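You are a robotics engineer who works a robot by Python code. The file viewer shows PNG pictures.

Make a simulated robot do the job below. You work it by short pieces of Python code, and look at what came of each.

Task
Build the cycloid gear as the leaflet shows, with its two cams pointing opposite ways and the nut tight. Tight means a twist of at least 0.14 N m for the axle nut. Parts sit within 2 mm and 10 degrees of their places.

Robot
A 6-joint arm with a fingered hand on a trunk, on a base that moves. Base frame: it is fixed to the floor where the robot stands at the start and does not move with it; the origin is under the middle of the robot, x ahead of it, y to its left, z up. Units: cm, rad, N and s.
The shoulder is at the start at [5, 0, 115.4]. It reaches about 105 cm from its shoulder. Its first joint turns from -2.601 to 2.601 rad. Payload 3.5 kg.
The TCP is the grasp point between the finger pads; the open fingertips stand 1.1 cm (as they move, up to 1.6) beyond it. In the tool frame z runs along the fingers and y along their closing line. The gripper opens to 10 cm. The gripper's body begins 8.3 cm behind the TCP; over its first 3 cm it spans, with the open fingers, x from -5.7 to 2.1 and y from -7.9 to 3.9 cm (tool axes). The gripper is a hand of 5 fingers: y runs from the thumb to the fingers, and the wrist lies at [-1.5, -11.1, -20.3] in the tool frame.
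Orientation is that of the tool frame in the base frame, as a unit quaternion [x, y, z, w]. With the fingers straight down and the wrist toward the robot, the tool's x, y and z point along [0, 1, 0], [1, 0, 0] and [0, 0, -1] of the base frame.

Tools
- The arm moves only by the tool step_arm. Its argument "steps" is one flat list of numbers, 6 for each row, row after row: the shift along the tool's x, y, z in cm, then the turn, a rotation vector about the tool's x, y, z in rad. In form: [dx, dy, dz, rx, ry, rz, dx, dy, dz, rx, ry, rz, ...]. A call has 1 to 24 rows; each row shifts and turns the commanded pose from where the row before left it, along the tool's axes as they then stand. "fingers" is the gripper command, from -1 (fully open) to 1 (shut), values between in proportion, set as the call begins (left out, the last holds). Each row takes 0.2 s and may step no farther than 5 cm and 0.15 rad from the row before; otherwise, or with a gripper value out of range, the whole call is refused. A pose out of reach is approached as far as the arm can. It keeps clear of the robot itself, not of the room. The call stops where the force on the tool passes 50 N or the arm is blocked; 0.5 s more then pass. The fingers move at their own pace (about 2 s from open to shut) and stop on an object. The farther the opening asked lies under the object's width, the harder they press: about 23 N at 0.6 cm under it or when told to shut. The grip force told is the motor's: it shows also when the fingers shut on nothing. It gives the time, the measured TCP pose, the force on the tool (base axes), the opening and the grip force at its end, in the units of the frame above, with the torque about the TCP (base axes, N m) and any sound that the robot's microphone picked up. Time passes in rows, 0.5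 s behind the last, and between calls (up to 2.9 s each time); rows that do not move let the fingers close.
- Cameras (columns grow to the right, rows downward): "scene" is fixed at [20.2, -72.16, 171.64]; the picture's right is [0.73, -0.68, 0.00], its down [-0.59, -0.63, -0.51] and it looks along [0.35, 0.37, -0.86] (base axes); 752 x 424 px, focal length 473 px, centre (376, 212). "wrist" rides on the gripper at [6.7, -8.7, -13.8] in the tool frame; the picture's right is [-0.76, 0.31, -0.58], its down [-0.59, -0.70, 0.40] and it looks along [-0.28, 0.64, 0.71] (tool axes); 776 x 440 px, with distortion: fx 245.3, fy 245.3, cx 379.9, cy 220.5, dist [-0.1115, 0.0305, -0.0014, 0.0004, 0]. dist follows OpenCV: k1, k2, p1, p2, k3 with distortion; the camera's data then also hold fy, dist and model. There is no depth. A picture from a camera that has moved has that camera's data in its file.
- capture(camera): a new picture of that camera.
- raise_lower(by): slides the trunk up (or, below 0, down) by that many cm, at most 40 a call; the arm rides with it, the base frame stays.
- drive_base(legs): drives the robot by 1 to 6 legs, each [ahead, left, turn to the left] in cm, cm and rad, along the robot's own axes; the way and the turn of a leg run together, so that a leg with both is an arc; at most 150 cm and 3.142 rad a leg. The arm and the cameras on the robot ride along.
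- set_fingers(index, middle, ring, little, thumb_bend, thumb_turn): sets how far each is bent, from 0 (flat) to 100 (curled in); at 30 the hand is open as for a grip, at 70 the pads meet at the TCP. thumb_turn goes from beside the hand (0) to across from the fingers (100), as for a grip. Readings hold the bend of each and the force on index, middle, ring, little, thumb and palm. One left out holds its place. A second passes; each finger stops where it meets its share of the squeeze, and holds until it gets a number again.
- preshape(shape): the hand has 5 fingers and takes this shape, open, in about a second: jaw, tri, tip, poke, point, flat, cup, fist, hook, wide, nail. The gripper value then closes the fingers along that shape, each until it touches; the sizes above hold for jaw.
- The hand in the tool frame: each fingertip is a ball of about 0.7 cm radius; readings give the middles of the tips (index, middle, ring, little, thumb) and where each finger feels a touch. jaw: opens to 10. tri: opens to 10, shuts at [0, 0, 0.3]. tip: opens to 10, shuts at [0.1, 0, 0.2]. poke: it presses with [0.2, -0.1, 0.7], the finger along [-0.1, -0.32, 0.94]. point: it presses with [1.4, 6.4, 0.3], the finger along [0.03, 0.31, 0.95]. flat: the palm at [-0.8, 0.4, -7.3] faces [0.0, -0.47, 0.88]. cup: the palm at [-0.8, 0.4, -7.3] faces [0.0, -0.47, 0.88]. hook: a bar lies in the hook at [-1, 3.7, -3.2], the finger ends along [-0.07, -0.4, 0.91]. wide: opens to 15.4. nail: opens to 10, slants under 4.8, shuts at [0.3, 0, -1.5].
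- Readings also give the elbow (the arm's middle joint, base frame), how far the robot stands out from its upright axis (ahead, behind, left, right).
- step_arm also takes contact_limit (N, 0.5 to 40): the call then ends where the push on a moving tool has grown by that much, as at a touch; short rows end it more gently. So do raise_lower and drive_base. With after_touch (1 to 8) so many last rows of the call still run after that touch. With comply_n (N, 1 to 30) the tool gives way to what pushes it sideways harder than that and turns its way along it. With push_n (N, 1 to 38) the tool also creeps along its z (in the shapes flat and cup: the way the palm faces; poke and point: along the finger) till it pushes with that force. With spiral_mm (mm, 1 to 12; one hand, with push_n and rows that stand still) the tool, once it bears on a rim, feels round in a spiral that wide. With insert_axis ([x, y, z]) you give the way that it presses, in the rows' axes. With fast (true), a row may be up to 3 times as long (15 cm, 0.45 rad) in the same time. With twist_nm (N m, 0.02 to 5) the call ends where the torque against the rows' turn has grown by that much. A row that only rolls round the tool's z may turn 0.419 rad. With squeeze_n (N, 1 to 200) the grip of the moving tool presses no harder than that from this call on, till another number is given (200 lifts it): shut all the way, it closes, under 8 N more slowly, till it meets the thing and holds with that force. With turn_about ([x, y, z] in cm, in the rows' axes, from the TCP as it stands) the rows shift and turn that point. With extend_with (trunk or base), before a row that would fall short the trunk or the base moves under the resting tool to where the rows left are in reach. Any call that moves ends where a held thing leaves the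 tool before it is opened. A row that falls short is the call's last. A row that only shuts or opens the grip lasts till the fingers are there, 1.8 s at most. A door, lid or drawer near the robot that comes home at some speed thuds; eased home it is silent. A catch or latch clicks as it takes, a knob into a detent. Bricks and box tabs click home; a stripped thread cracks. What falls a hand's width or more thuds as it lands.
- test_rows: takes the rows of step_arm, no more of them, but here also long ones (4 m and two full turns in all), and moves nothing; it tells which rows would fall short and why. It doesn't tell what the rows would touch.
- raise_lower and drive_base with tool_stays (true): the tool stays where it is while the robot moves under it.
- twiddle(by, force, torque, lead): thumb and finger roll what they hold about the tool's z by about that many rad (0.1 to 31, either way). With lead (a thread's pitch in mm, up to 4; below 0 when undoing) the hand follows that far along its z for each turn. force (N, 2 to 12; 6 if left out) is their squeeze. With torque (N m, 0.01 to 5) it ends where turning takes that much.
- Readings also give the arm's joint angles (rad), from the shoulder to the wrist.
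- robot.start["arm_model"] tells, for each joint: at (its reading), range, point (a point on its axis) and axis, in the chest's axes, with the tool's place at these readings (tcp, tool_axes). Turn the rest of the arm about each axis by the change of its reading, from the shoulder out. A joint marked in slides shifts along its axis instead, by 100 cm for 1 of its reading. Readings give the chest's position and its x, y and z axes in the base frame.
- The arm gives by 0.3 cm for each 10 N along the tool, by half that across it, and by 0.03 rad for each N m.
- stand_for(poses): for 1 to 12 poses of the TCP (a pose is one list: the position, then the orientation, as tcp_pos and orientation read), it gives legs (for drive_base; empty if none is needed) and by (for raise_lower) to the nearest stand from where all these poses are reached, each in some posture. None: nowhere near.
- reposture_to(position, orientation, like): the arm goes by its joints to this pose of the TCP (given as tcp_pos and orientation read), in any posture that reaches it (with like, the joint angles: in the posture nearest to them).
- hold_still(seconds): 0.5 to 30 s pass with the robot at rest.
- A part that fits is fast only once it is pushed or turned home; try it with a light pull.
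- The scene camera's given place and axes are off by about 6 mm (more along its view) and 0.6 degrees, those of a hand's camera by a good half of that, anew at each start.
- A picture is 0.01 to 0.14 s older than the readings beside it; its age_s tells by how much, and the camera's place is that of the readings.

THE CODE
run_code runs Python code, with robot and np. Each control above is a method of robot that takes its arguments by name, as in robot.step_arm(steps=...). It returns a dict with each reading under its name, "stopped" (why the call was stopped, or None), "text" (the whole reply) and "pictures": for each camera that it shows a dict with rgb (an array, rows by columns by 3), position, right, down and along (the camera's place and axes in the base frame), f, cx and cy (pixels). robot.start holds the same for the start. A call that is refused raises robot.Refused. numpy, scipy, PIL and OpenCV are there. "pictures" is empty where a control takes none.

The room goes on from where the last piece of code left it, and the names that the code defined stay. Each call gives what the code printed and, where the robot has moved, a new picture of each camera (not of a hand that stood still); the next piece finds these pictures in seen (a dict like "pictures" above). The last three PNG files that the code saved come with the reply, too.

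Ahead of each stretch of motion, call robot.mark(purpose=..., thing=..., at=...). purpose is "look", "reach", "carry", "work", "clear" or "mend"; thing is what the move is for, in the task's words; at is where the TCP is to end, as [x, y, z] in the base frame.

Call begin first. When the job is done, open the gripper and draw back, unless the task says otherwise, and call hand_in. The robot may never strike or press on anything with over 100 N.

Request:
begin()

```text
The code runs in /workdir/runs/start0.
time_s: 0.0
tcp_pos: [24.57, -56.91, 102.93]
orientation: [0.707, 0.707, 0.0, 0.001]
wrist_force: [-0.5, 0.0, 0.3]
moment: [0.0, 0.03, 0.04]
opening: 10.0
finger_force: 0.0
shape: jaw
bend: [30.0, 30.0, 30.0, 30.0, 30.0, 98.0]
finger forces: [0.1, 0.0, 0.1, 0.0, 0.1, 0.0]
fingertips: [[0.63, 5.53, 0.05], [-1.04, 5.75, 0.37], [-2.78, 5.69, 0.01], [-4.28, 5.32, -2.1], [0.01, -5.82, 0.4]]
joint angles: [1.428, 1.703, 0.0, 0.115, 0.639, -1.592, -1.377]
elbow: [11.82, -48.55, 121.93]
trunk travel left (down, up): [-64.9, 6.1]
robot x, y, heading: [-0.3, 0.32, 0.004]
stands out: [31.6, 31.0, 31.0, 63.2]
chest position: [-0.02, 0.11, 115.31]
chest axes: [[1.0, 0.0, 0.0003], [0.0, 1.0, 0.0007], [-0.0003, -0.0007, 1.0]]
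at 0 s; pictures: scene, wrist
```

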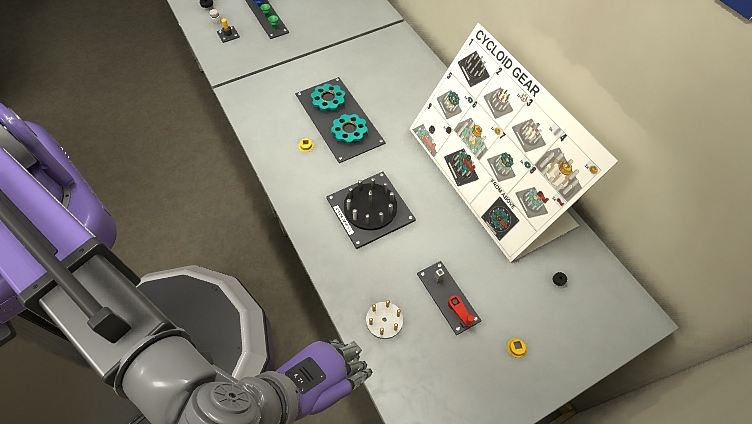

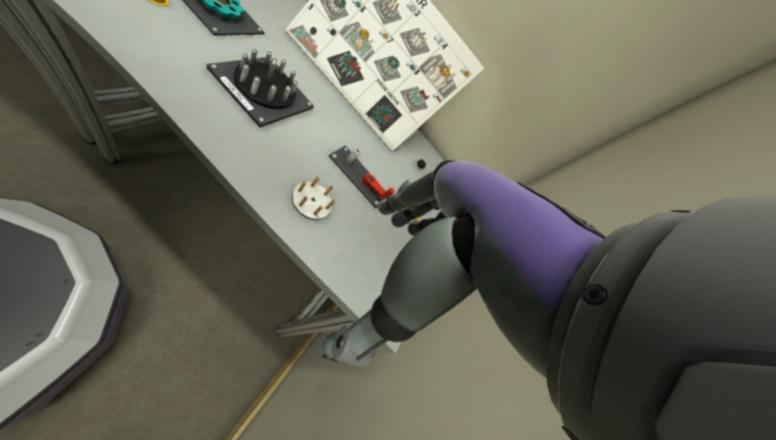

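```python
import numpy as np, cv2
from PIL import Image
print(robot.start.keys())
for k,v in robot.start.items():
    if k!='pictures': print(k, v)
for c,p in robot.start['pictures'].items():
    print(c,{k:(v if k!='rgb' else v.shape) for k,v in p.items()})
def crop(p,box,s,name):
    im=Image.fromarray(p['rgb'] if isinstance(p,dict) else p).crop(box)
    im=im.resize((int(im.width*s),int(im.height*s)),Image.LANCZOS); im.save(name)
sc=robot.start['pictures']['scene']
crop(sc,(400,10,630,270),5,'a.png')
crop(sc,(280,60,450,260),6,'b.png')
crop(sc,(350,240,590,380),6,'c.png')
```

```text
dict_keys(['stopped', 'text', 'time_s', 'tcp_pos', 'orientation', 'wrist_force', 'moment', 'opening', 'finger_force', 'shape', 'bend', 'finger forces', 'fingertips', 'joint angles', 'elbow', 'trunk travel left (down, up)', 'robot x, y, heading', 'stands out', 'chest position', 'chest axes', 'pictures', 'arm_model'])
stopped None
text time_s: 0.0
tcp_pos: [24.57, -56.91, 102.93]
orientation: [0.707, 0.707, 0.0, 0.001]
wrist_force: [-0.5, 0.0, 0.3]
moment: [0.0, 0.03, 0.04]
opening: 10.0
finger_force: 0.0
shape: jaw
bend: [30.0, 30.0, 30.0, 30.0, 30.0, 98.0]
finger forces: [0.1, 0.0, 0.1, 0.0, 0.1, 0.0]
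fingertips: [[0.63, 5.53, 0.05], [-1.04, 5.75, 0.37], [-2.78, 5.69, 0.01], [-4.28, 5.32, -2.1], [0.01, -5.82, 0.4]]
joint angles: [1.428, 1.703, 0.0, 0.115, 0.639, -1.592, -1.377]
elbow: [11.82, -48.55, 121.93]
trunk travel left (down, up): [-64.9, 6.1]
robot x, y, heading: [-0.3, 0.32, 0.004]
stands out: [31.6, 31.0, 31.0, 63.2]
chest position: [-0.02, 0.11, 115.31]
chest axes: [[1.0, 0.0, 0.0003], [0.0, 1.0, 0.0007], [-0.0003, -0.0007, 1.0]]
time_s 0.0
tcp_pos [24.57, -56.91, 102.93]
orientation [0.707, 0.707, 0.0, 0.001]
wrist_force [-0.5, 0.0, 0.3]
moment [0.0, 0.03, 0.04]
opening 10.0
finger_force 0.0
shape jaw
bend [30.0, 30.0, 30.0, 30.0, 30.0, 98.0]
finger forces [0.1, 0.0, 0.1, 0.0, 0.1, 0.0]
fingertips [[0.63, 5.53, 0.05], [-1.04, 5.75, 0.37], [-2.78, 5.69, 0.01], [-4.28, 5.32, -2.1], [0.01, -5.82, 0.4]]
joint angles [1.428, 1.703, 0.0, 0.115, 0.639, -1.592, -1.377]
elbow [11.82, -48.55, 121.93]
trunk travel left (down, up) [-64.9, 6.1]
robot x, y, heading [-0.3, 0.32, 0.004]
stands out [31.6, 31.0, 31.0, 63.2]
chest position [-0.02, 0.11, 115.31]
chest axes [[1.0, 0.0, 0.0003], [0.0, 1.0, 0.0007], [-0.0003, -0.0007, 1.0]]
arm_model {'at': [1.42768, 1.70362, 0.0, 0.11449, 0.63809, -1.59139, -1.37689], 'range': [[-2.56563, 2.56563], [0.66323, 2.40855], [0.0, 0.0], [0.0, 0.33161], [-2.86234, 2.86234], [-2.00713, 2.00713], [-3.00197, 3.00197]], 'point': [[5.03, 0.08, -12.97], [5.04, 0.08, 0.03], [10.13, -35.23, 4.82], [12.03, -48.43, 6.61], [12.03, -48.43, 6.61], [13.44, -58.24, 7.94], [17.35, -58.24, 2.75]], 'axis': [[-0.0003, -0.0007, -1.0], [-0.9898, -0.1426, 0.0004], [0.0, 0.0, 0.0], [0.1414, -0.981, 0.1331], [0.1414, -0.981, 0.1331], [-0.784, -0.193, -0.59], [0.6014, -0.0007, -0.7989]], 'slides': [False, False, False, True, False, False, False], 'tcp': [24.56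, -56.75, -12.36], 'tool_axes': [[0.0001, 1.0, -0.0008], [1.0, -0.0001, -0.0005], [-0.0005, -0.0008, -1.0]]}
scene {'position': array([ 20.2 , -72.16, 171.64]), 'right': array([ 0.7317, -0.6817,  0.    ]), 'down': array([-0.5859, -0.6289, -0.511 ]), 'along': array([ 0.3483,  0.3739, -0.8596]), 'f': 473.4, 'cx': 376.0, 'cy': 212.0, 'age_s': 0.029, 'rgb': (424, 752, 3)}
wrist {'position': array([ 15.63, -50.28, 116.73]), 'right': array([ 0.3082, -0.7573,  0.5758]), 'down': array([-0.7027, -0.5893, -0.3988]), 'along': array([ 0.6413, -0.2818, -0.7138]), 'f': 245.3, 'cx': 379.9, 'cy': 220.5, 'fy': 245.3, 'dist': array([-0.1115,  0.0305, -0.0014,  0.0004,  0.    ]), 'model': 'radial', 'age_s': 0.028, 'rgb': (440, 776, 3)}
at 0 s; pictures: a.png, b.png, c.png
```

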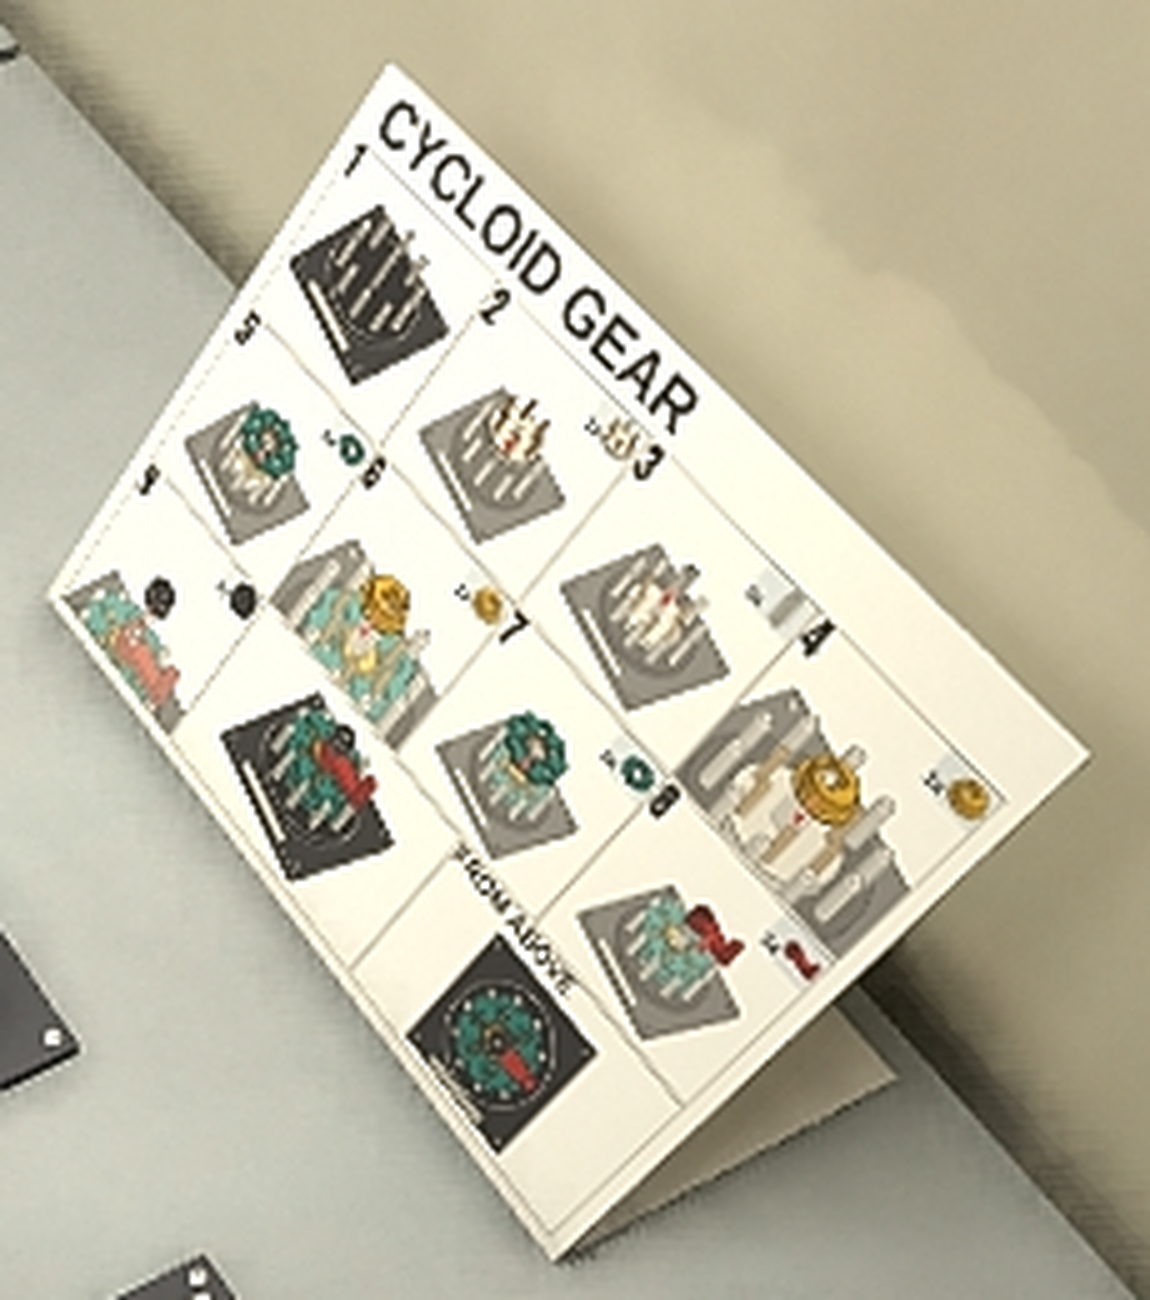

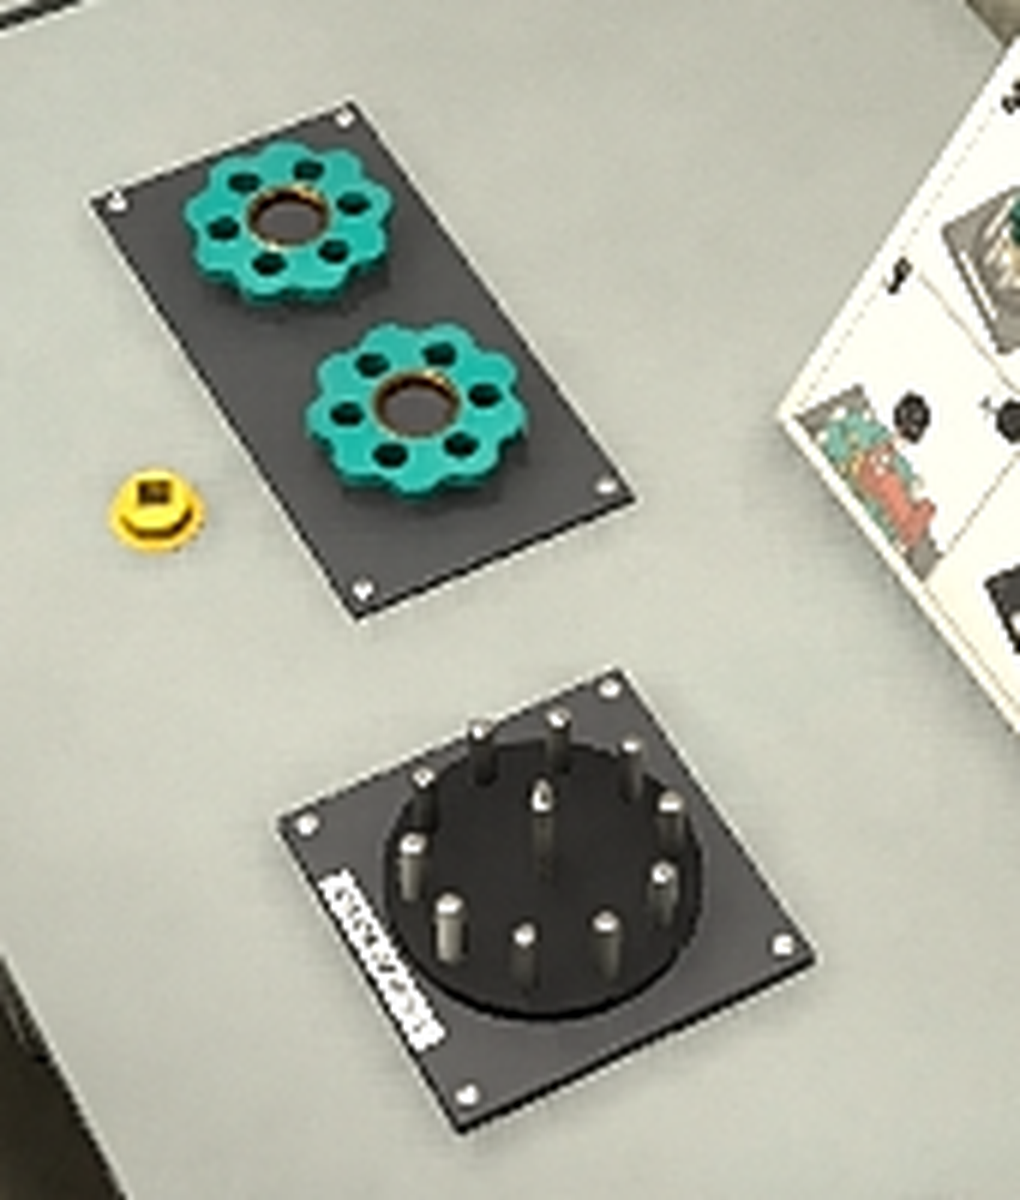

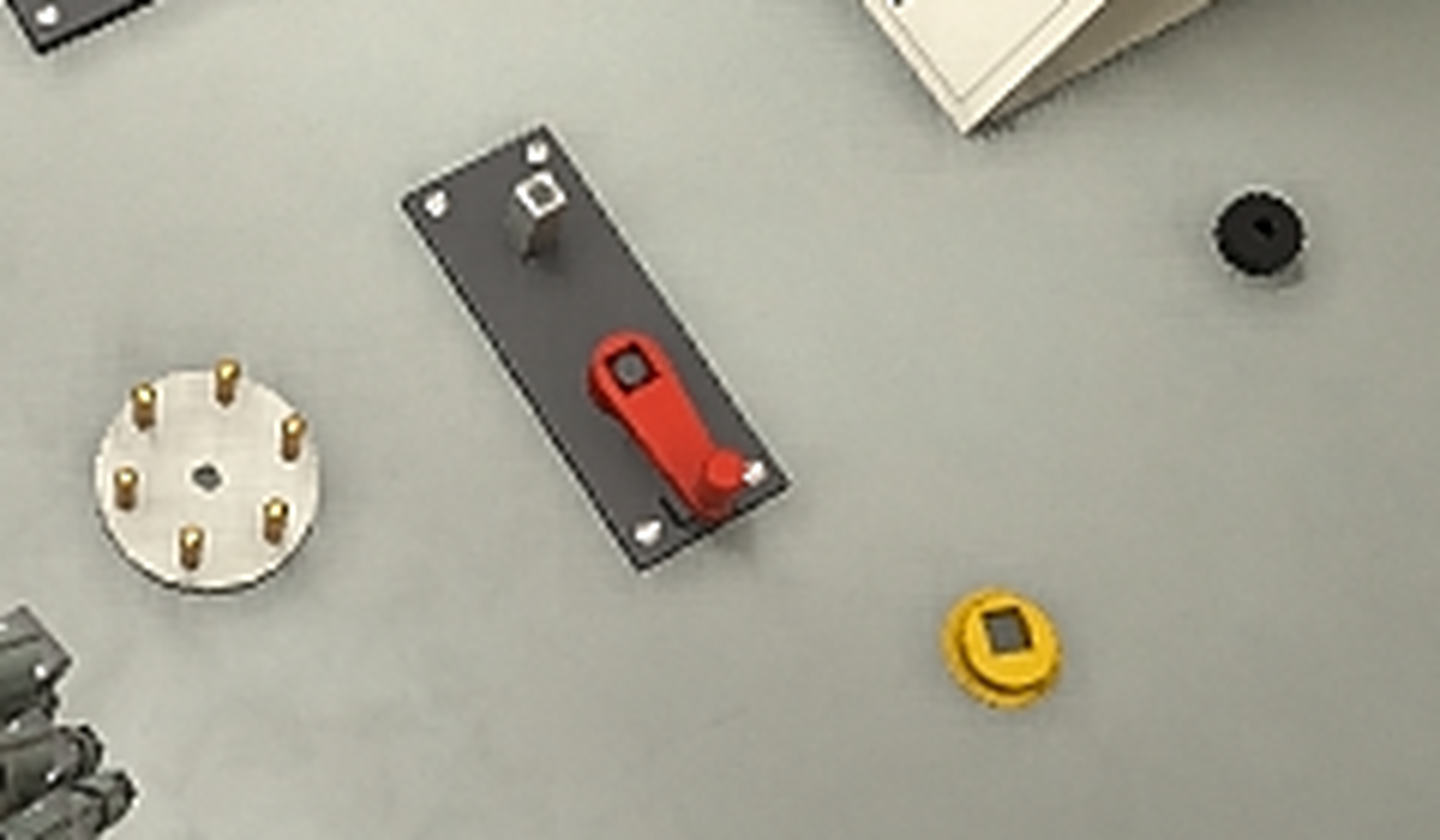

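```python
from scipy.spatial.transform import Rotation as Rot
from scipy.optimize import least_squares
def cap(cam,n=6):
    ps=[robot.capture(camera=cam)['pictures'][cam] for _ in range(n)]
    p=dict(ps[-1]); p['rgb']=np.clip(np.mean([q['rgb'].astype(float) for q in ps],0)+.5,0,255).astype(np.uint8)
    return p
r=robot.capture(camera='scene'); print(r.keys(), r['text'])
S0=cap('scene',10); W0=cap('wrist',10)
def ray(p,uv):
    uv=np.atleast_2d(np.array(uv,float))
    K=np.array([[p['f'],0,p['cx']],[0,p.get('fy',p['f']),p['cy']],[0,0,1]])
    if 'dist' in p:
        n=cv2.undistortPointsIter(uv.reshape(-1,1,2),K,np.array(p['dist'],float),None,None,(cv2.TERM_CRITERIA_COUNT|cv2.TERM_CRITERIA_EPS,100,1e-9)).reshape(-1,2)
    else: n=(uv-[p['cx'],p['cy']])/p['f']
    d=n[:,:1]*p['right']+n[:,1:]*p['down']+p['along']
    return d/np.linalg.norm(d,axis=1,keepdims=True)
def onz(p,uv,z):
    d=ray(p,uv); o=np.array(p['position'])
    return np.squeeze(o+d*((z-o[2])/d[:,2:3]))
def proj(p,X):
    X=np.atleast_2d(X)-p['position']
    x=X@p['right'];y=X@p['down'];z=X@p['along']; x=x/z;y=y/z
    if 'dist' in p:
        k1,k2,p1,p2,k3=p['dist']; r2=x*x+y*y; f=1+k1*r2+k2*r2*r2+k3*r2**3
        x,y=x*f+2*p1*x*y+p2*(r2+2*x*x), y*f+p1*(r2+2*y*y)+2*p2*x*y
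    return np.squeeze(np.c_[x*p['f']+p['cx'],y*p.get('fy',p['f'])+p['cy']])
def tri(obs):
    A=np.zeros((3,3));b=np.zeros(3)
    for p,uv in obs:
        d=ray(p,uv)[0];M=np.eye(3)-np.outer(d,d);A+=M;b+=M@p['position']
    X=np.linalg.solve(A,b)
    return X,[np.round(proj(p,X)-uv,1) for p,uv in obs]
crop(W0,(180,0,480,240),5,'a.png')
# rectify leaflet
src=np.float32([[400+390/5,10+62/5],[400+1090/5,10+753/5],[400+555/5,10+1260/5],[400+48/5,10+597/5]])-0.5
H=cv2.getPerspectiveTransform(src,np.float32([[0,0],[1500,0],[1500,1200],[0,1200]]))
Image.fromarray(cv2.warpPerspective(S0['rgb'],H,(1500,1200),flags=cv2.INTER_LANCZOS4)).save('b.png')
```

```text
dict_keys(['stopped', 'text', 'taken', 'pictures']) taken
at 0 s; pictures: a.png, b.png
```

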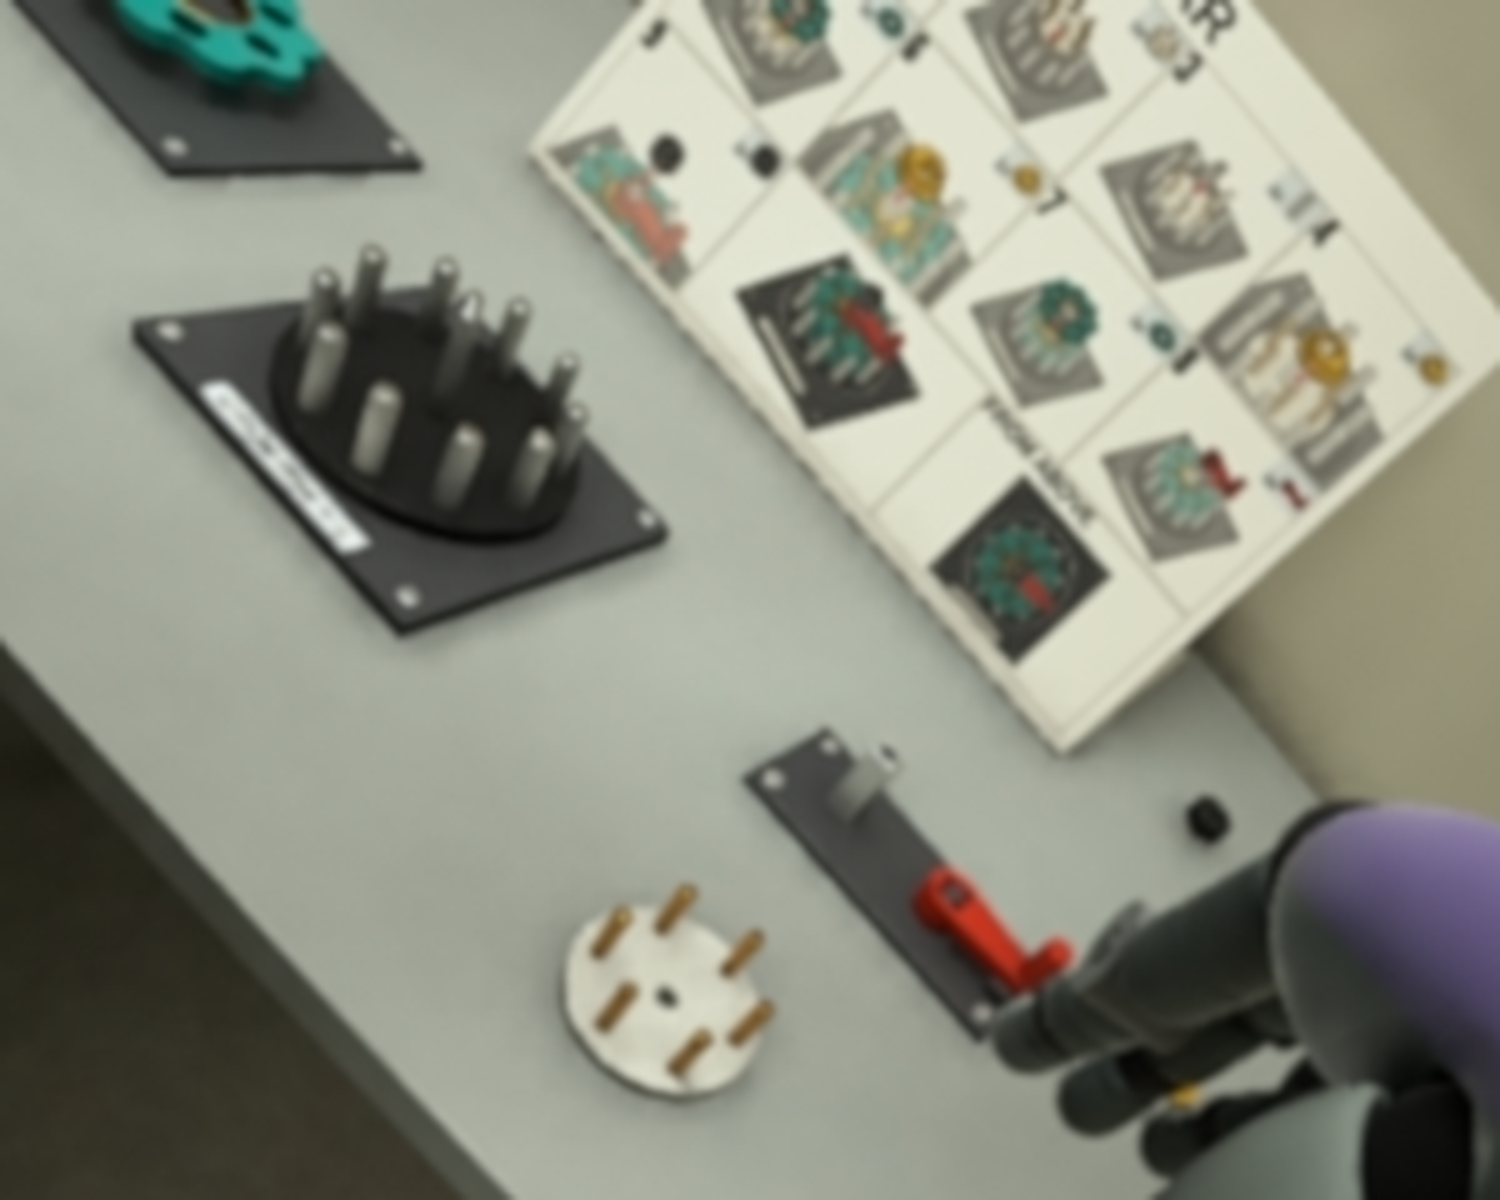

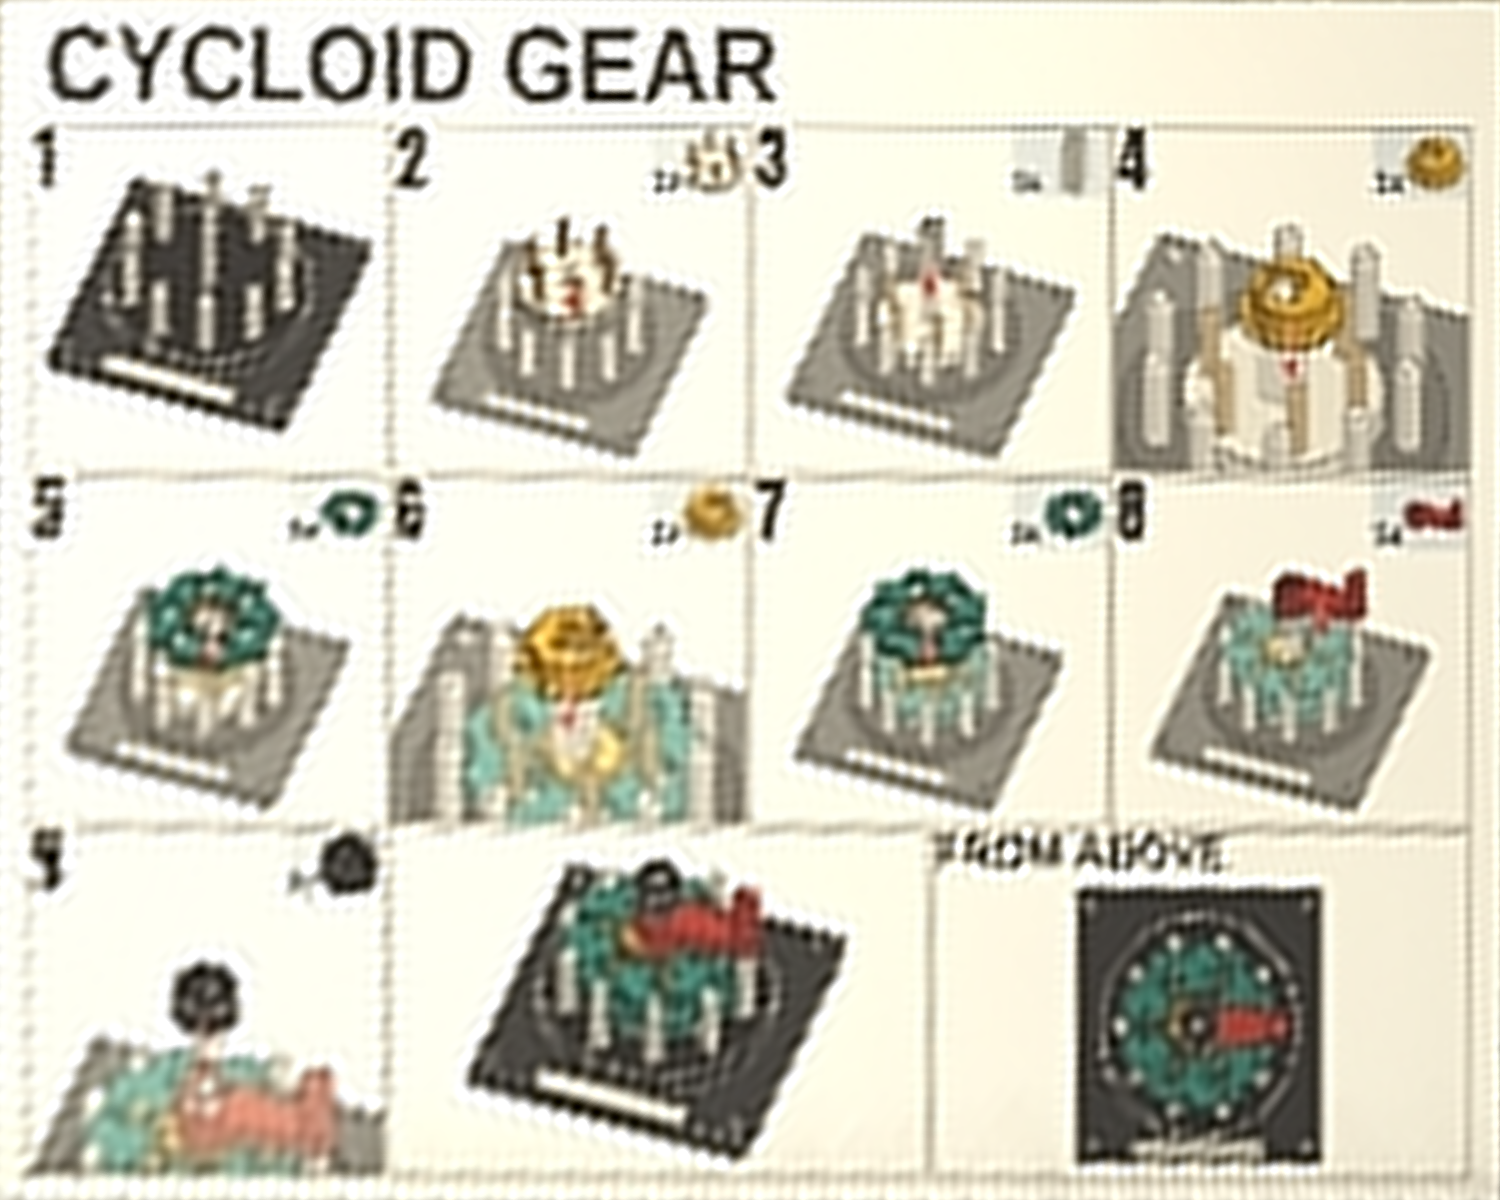

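```python
b=lambda x,y:np.array([280+x/6,60+y/6]); c=lambda x,y:np.array([350+x/6,240+y/6]); w=lambda x,y:np.array([180+x/5,y/5])
pts={'base FL':(b(307,823),w(170,330)),'base FR':(b(467,1095),w(407,597)),'base BR':(b(783,945),w(647,517)),
'disc FR':(b(363,589),w(174,147)),'disc BR':(b(606,486),w(398,147)),
'crk FL':(c(436,204),w(772,778)),'crk BL':(c(537,152),w(829,746)),'crk FR':(c(649,531),w(982,1013)),
'carrier hole':(c(206,476),w(667,997)),'sleeve top':(c(540,194),w(887,757)),'nut':(c(1260,232),w(1208,818)),
'axle top':(b(542,788),w(473,296)),'pin':(b(450,905),w(385,392)),'pin2':(b(413,845),w(331,331)),'pin3':(b(525,935),w(467,434)),'knob':(c(725,468),w(1058,952)),'crkhole':(c(632,367),w(955,893)),
'leaf BR':(np.array([400+555/5,10+1260/5]),w(1063,752)),'leaf BL':(np.array([400+48/5,10+597/5]),w(530,150)),'leaf TR':(np.array([400+1090/5,10+753/5]),np.array([484,69]))}
for k,(u,v) in pts.items():
    X,e=tri([(S0,u),(W0,v)]); print(k,X.round(2),e)
```

```text
base FL [ 51.87 -23.06  81.67] [array([-0.8, -0.5]), array([1.2, 1. ])]
base FR [ 48.69 -35.67  81.7 ] [array([-0.8, -0.8]), array([1. , 1.1])]
base BR [ 61.44 -38.7   81.39] [array([-1.1, -1.4]), array([1.1, 1.7])]
disc FR [ 60.82 -15.72  81.07] [array([-1.1, -0.6]), array([1.6, 1.4])]
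disc BR [ 71.63 -18.29  80.88] [array([-1.3, -0.9]), array([1.4, 1.6])]
crk FL [ 54.04 -49.77  80.88] [array([-0.9, -1.8]), array([0.9, 1.9])]
crk BL [ 58.08 -50.78  80.74] [array([-0.9, -1.8]), array([0.9, 1.8])]
crk FR [ 51.05 -62.47  80.7 ] [array([-0.5, -2.4]), array([0.7, 2.1])]
carrier hole [ 41.49 -51.56  81.41] [array([-0.5, -1.7]), array([0.8, 1.8])]
sleeve top [ 55.49 -52.79  84.44] [array([-0.8, -1.7]), array([0.8, 1.7])]
nut [ 74.28 -69.62  80.72] [array([-1.1, -3. ]), array([0.7, 2.2])]
axle top [ 56.82 -30.76  87.66] [array([-1.1, -0.9]), array([1.2, 1.5])]
pin [ 51.97 -31.22  85.67] [array([-1. , -0.9]), array([1.3, 1.4])]
pin2 [ 52.63 -28.47  85.71] [array([-1.1, -0.8]), array([1.4, 1.4])]
pin3 [ 53.14 -33.86  85.55] [array([-1., -1.]), array([1.2, 1.4])]
knob [ 53.1  -63.12  84.25] [array([-0.6, -2.4]), array([0.7, 2.1])]
crkhole [ 54.17 -58.56  82.21] [array([-0.7, -2.1]), array([0.7, 2. ])]
leaf BR [ 69.85 -60.37  80.55] [array([-1.1, -2.5]), array([0.8, 2.1])]
leaf BL [ 79.46 -20.38  80.79] [array([-1.3, -1. ]), array([1.2, 1.5])]
leaf TR [ 84.95 -64.01 105.66] [array([-1.5, -2.4]), array([0.6, 2. ])]
at 0 s; pictures: none, as the robot has not moved
```

```python
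from PIL import ImageDraw
def topview(p,cx,cy,z,half,ppc=60,name=None,grid=1.0,gain=1.0,gamma=1.0):
    # picture: up = +x, left = +y
    n=int(2*half*ppc); s=(np.arange(n)+.5)/ppc-half
    X=cx-s[:,None]+0*s[None,:]; Y=cy-s[None,:]+0*s[:,None]
    uv=proj(p,np.c_[X.ravel(),Y.ravel(),np.full(n*n,z)]).reshape(n,n,2).astype(np.float32)-p.get('off',0.5)
    im=cv2.remap(p['rgb'],uv[...,0],uv[...,1],cv2.INTER_CUBIC)
    im=np.clip(255*(im/255.*gain)**gamma,0,255).astype(np.uint8)
    I=Image.fromarray(im); d=ImageDraw.Draw(I)
    if grid:
        for gx in np.arange(np.ceil((cx-half)/grid)*grid,cx+half,grid):
            r=(cx+half-gx)*ppc; d.text((2,r-5),'%.1f'%gx,fill=(255,0,0))
            for gy in np.arange(np.ceil((cy-half)/grid)*grid,cy+half,grid):
                q=(cy+half-gy)*ppc; d.ellipse((q-1,r-1,q+1,r+1),fill=(255,0,0))
        for gy in np.arange(np.ceil((cy-half)/grid)*grid,cy+half,grid):
            q=(cy+half-gy)*ppc; d.text((q-12,2),'%.1f'%gy,fill=(255,0,0))
    if name: I.save(name)
    return I
topview(S0,56.7,-30.8,85.6,9,60,'a.png',gamma=0.7)
topview(S0,66,-9,82.5,14,42,'b.png')
topview(S0,50,-58,81.5,16,40,'c.png')
```

```text
at 0 s; pictures: a.png, b.png, c.png
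```

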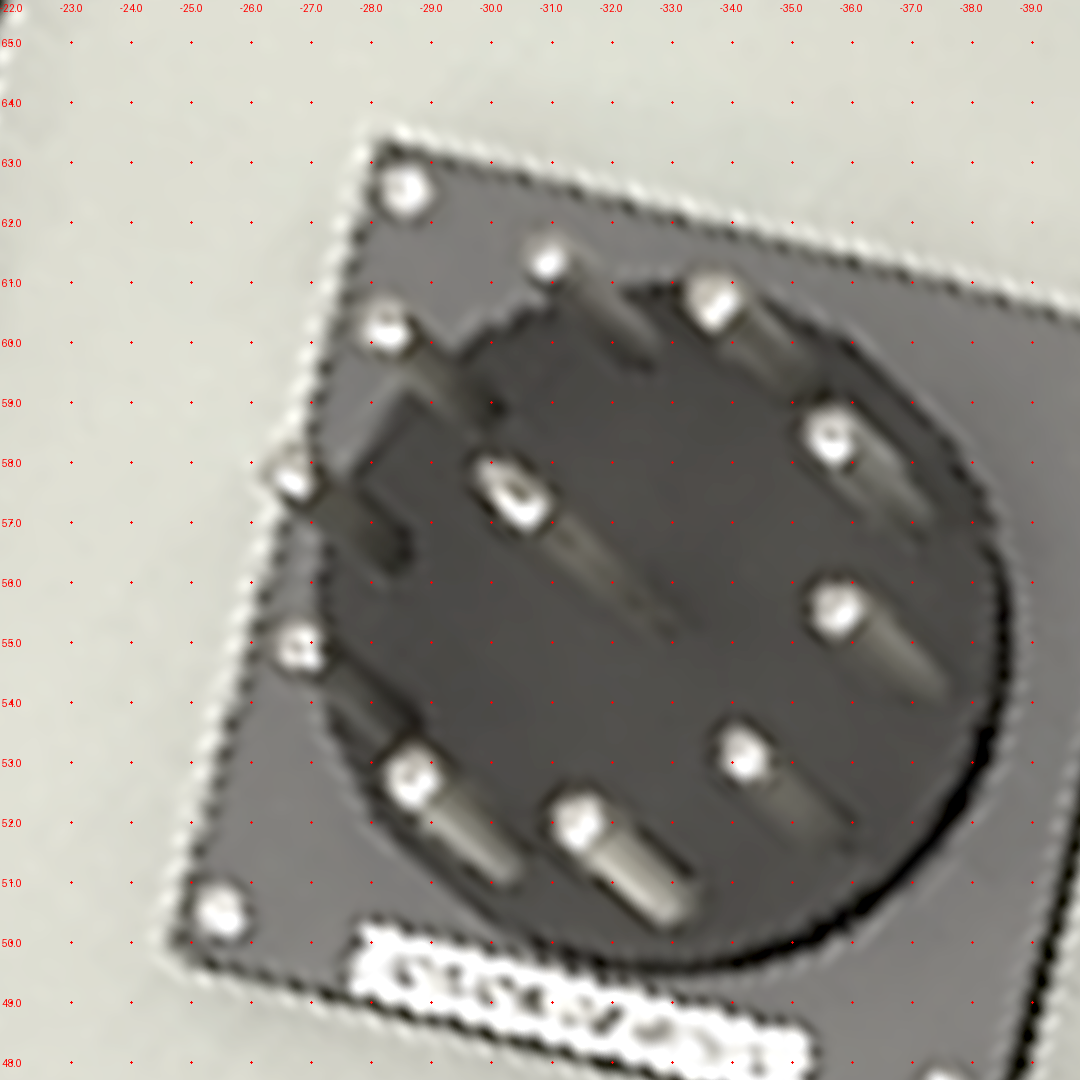

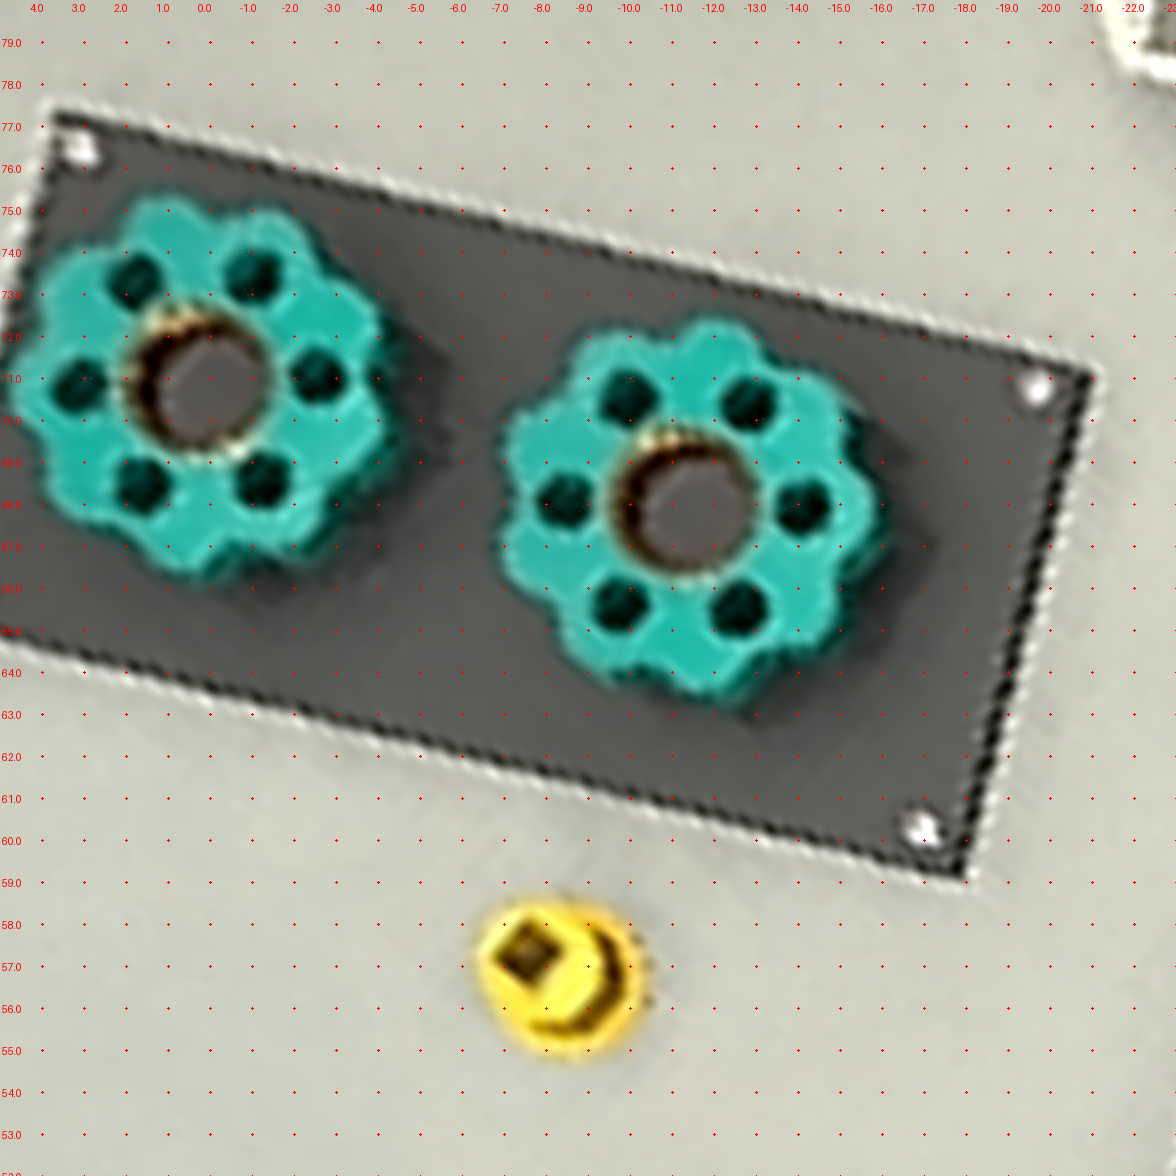

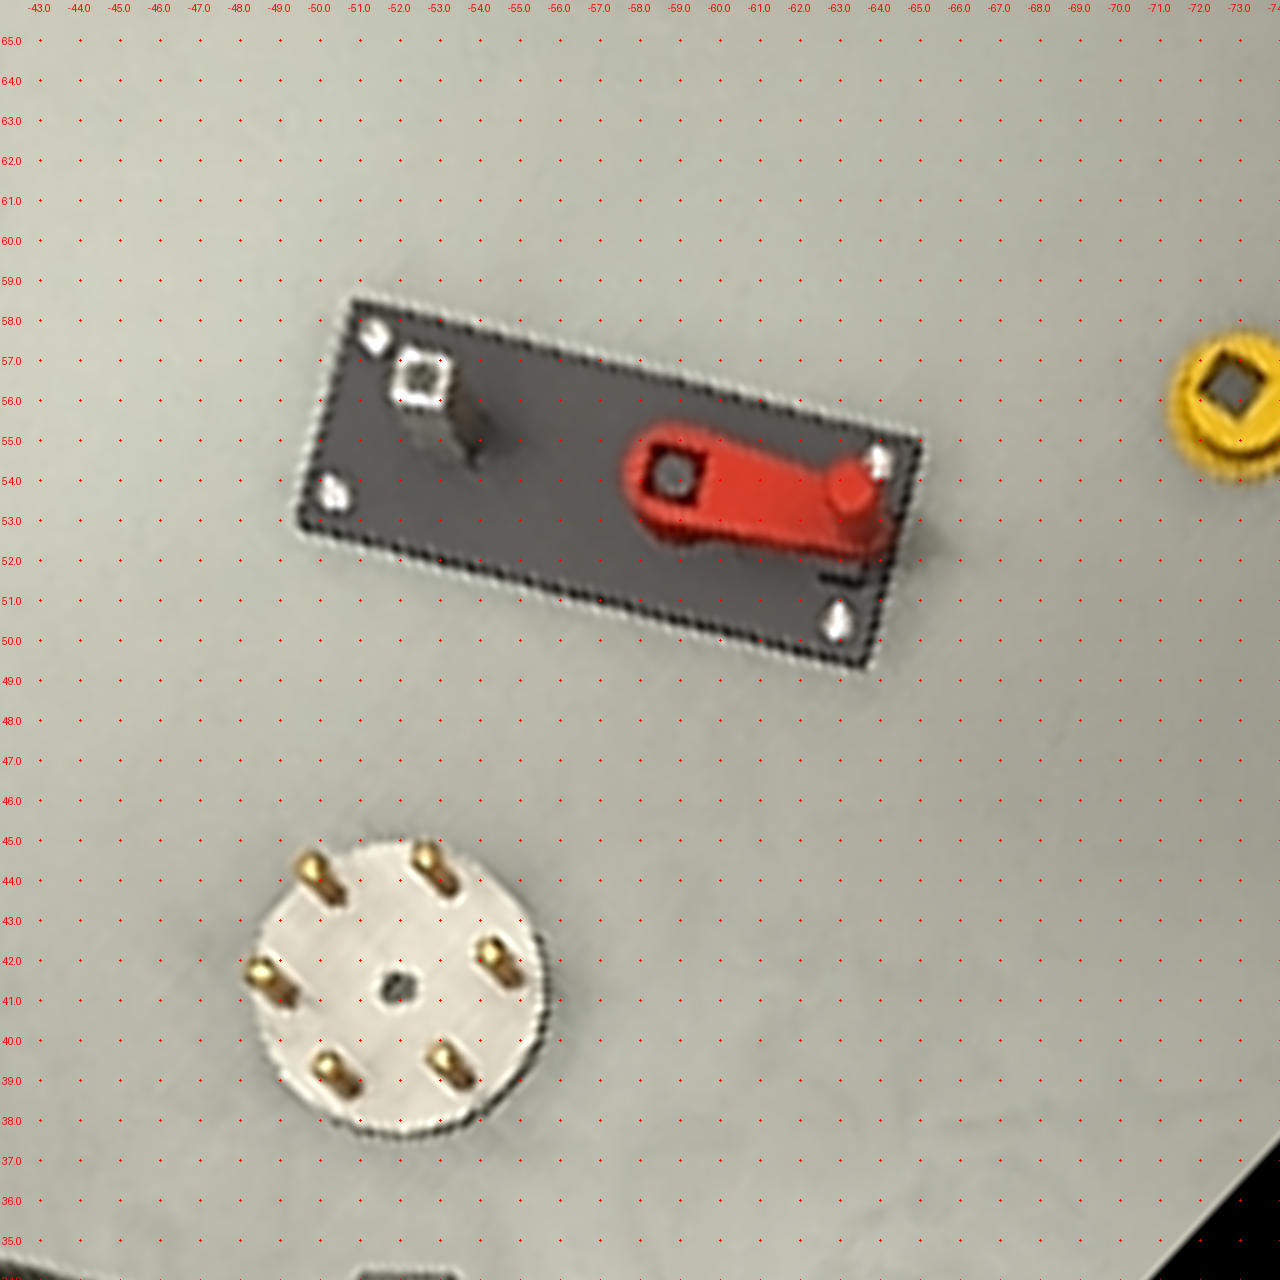

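```python
import pickle
R0=np.array([[0,1,0],[1,0,0],[0,0,-1.]])
def RY(psi): return Rot.from_euler('z',psi,degrees=True).as_matrix()@R0
st={'last':robot.start}; LOG=[]; VIEWS={'W0':W0,'S0':S0}
W0['rd']={k:v for k,v in robot.start.items() if k not in('pictures',)}
def pose(r=None):
    r=r or st['last']; return np.array(r['tcp_pos'],float),Rot.from_quat(r['orientation']).as_matrix()
def yaw_of(R): return np.degrees(np.arctan2(R[1,1],R[0,1]))
def show(r,full=False):
    st['last']=r; LOG.append({k:v for k,v in r.items() if k!='pictures'})
    if full: print(r['text']); return r
    p,R=pose(r)
    print('t',r['time_s'],'tcp',p,'yaw %.2f'%yaw_of(R),'z-axis',R[:,2].round(4),'F',r['wrist_force'],'M',r['moment'],'open',r['opening'],'grip',r['finger_force'],'ff',r['finger forces'],'STOP:' ,r['stopped'])
    extra=[k for k in r if k not in robot.start]
    for k in extra: print('   ',k,r[k])
    return r
def rows_from(poses,start=None):
    p,R=start or pose(); out=[]
    for q,Q in poses:
        out+=list(R.T@(q-p))+list(Rot.from_matrix(R.T@Q).as_rotvec()); p,R=q,Q
    return [float(x) for x in out]
def path(wps,vmax=4.0,wmax=0.13,start=None,blend=2.0,ease=True):
    # wps: list of (pos,R). corners rounded, eased at both ends
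    p,R=start or pose(); P=[p]+[np.array(w[0],float) for w in wps]; Q=[R]+[w[1] for w in wps]
    pts=[];rv=[];acc=np.zeros(3)
    for i in range(len(P)-1):
        d=Rot.from_matrix(Q[i+1]@Q[i].T).as_rotvec()
        L=max(np.linalg.norm(P[i+1]-P[i]),np.linalg.norm(d)*vmax/wmax,1e-3); n=max(2,int(L/0.02))
        for t in np.arange(n)/n:
            pts.append(P[i]+t*(P[i+1]-P[i])); rv.append((i,t,d))
    pts.append(P[-1]); rv.append((len(P)-2,1.0,d)); pts=np.array(pts); N=len(pts); k=int(blend/0.02)
    cs=np.vstack([np.zeros(3),np.cumsum(pts,0)])
    def at(j):
        h=min(k,j,N-1-j); i,t,d=rv[j]
        return (cs[j+h+1]-cs[j-h])/(2*h+1), Rot.from_rotvec(d*t).as_matrix()@Q[i]
    L=N*0.02; n=max(1,int(np.ceil(L/vmax)))
    wgt=np.ones(n)
    if ease and n>=2: wgt=np.r_[0.45,np.ones(n-1),0.6,0.25]
    s=np.cumsum(wgt)/wgt.sum()
    return [at(int(round(x*(N-1)))) for x in s]
def go(wps,vmax=4.0,wmax=0.13,blend=2.0,ease=True,hold=0,test=False,start=None,**kw):
    ps=path(wps,vmax,wmax,start,blend,ease); rows=rows_from(ps,start)+[0.]*(6*hold)
    if test: print(len(ps),robot.test_rows(steps=rows[:144])['text']); return
    assert len(rows)<=144,len(rows)/6
    return show(robot.step_arm(steps=rows,**kw))
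def snap(name,n=4):
    W=cap('wrist',n); S=cap('scene',n); W['rd']=LOG[-1]; S['rd']=LOG[-1]; VIEWS['W'+name]=W; VIEWS['S'+name]=S
    return W,S
go([((41.3,-51.9,93),RY(5))],test=True)
robot.mark(purpose='reach',thing='output plate with six pins',at=[41.3,-51.9,81.3])
show(robot.preshape(shape='tip'),True)
go([((41.3,-51.9,93),RY(5))])
print(st['last']['text'])
W1,S1=snap('1')
crop(W1,(130,0,580,440),3,'a.png')
crop(S1,(300,200,560,400),5,'b.png')
```

```text
8 every row is in reach
fingertips at the last pose, as now bent (base frame): [[46.7, -50.7, 93.1], [47.0, -52.4, 92.7], [47.1, -54.1, 93.1], [46.9, -55.6, 95.2], [35.4, -52.3, 92.8]]
time_s: 0.9
tcp_pos: [24.6, -56.91, 102.97]
orientation: [0.707, 0.707, 0.001, 0.0]
wrist_force: [0.2, -0.5, 0.0]
moment: [0.02, 0.0, -0.03]
opening: 9.98
finger_force: 0.0
shape: tip
bend: [30.0, 89.0, 90.0, 91.0, 29.0, 98.0]
finger forces: [0.0, 0.0, 0.0, 0.1, 0.0, 0.1]
fingertips: [[0.09, 5.45, -0.01], [-0.92, -0.88, -3.08], [-2.4, -1.46, -3.52], [-3.5, -1.44, -4.07], [0.01, -5.82, 0.4]]
joint angles: [1.428, 1.703, 0.0, 0.115, 0.639, -1.592, -1.375]
elbow: [11.82, -48.55, 121.93]
trunk travel left (down, up): [-64.9, 6.1]
robot x, y, heading: [-0.3, 0.32, 0.004]
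stands out: [31.0, 31.0, 31.0, 63.2]
chest position: [-0.02, 0.11, 115.31]
chest axes: [[1.0, 0.0, 0.0003], [0.0, 1.0, 0.0007], [-0.0003, -0.0007, 1.0]]
t 3.6 tcp [ 41.1  -51.83  92.91] yaw 4.94 z-axis [ 0.  0. -1.] F [0.3, 0.3, 0.3] M [0.03, 0.01, -0.01] open 9.98 grip 0.1 ff [0.1, 0.0, 0.1, 0.0, 0.1, 0.1] STOP: None
    joints allow a turn about the tool's z of [3.316, -1.222]
time_s: 3.6
tcp_pos: [41.1, -51.83, 92.91]
orientation: [0.676, 0.737, 0.0, 0.0]
wrist_force: [0.3, 0.3, 0.3]
moment: [0.03, 0.01, -0.01]
opening: 9.98
finger_force: 0.1
shape: tip
bend: [30.0, 91.0, 93.0, 95.0, 29.0, 98.0]
finger forces: [0.1, 0.0, 0.1, 0.0, 0.1, 0.1]
fingertips: [[0.09, 5.45, -0.01], [-0.93, -1.12, -3.23], [-2.42, -1.58, -4.05], [-3.35, -1.57, -4.74], [0.01, -5.82, 0.4]]
joint angles: [1.134, 1.534, 0.0, 0.119, 0.62, -1.33, -1.309]
elbow: [26.22, -45.17, 113.68]
joints allow a turn about the tool's z of: [3.316, -1.222]
trunk travel left (down, up): [-64.9, 6.1]
robot x, y, heading: [-0.3, 0.32, 0.004]
stands out: [47.6, 31.0, 31.0, 59.1]
chest position: [0.03, 0.12, 115.31]
chest axes: [[1.0, 0.0, -0.0001], [0.0, 1.0, 0.0006], [0.0001, -0.0006, 1.0]]
at 4 s; pictures: scene, wrist, a.png, b.png
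```

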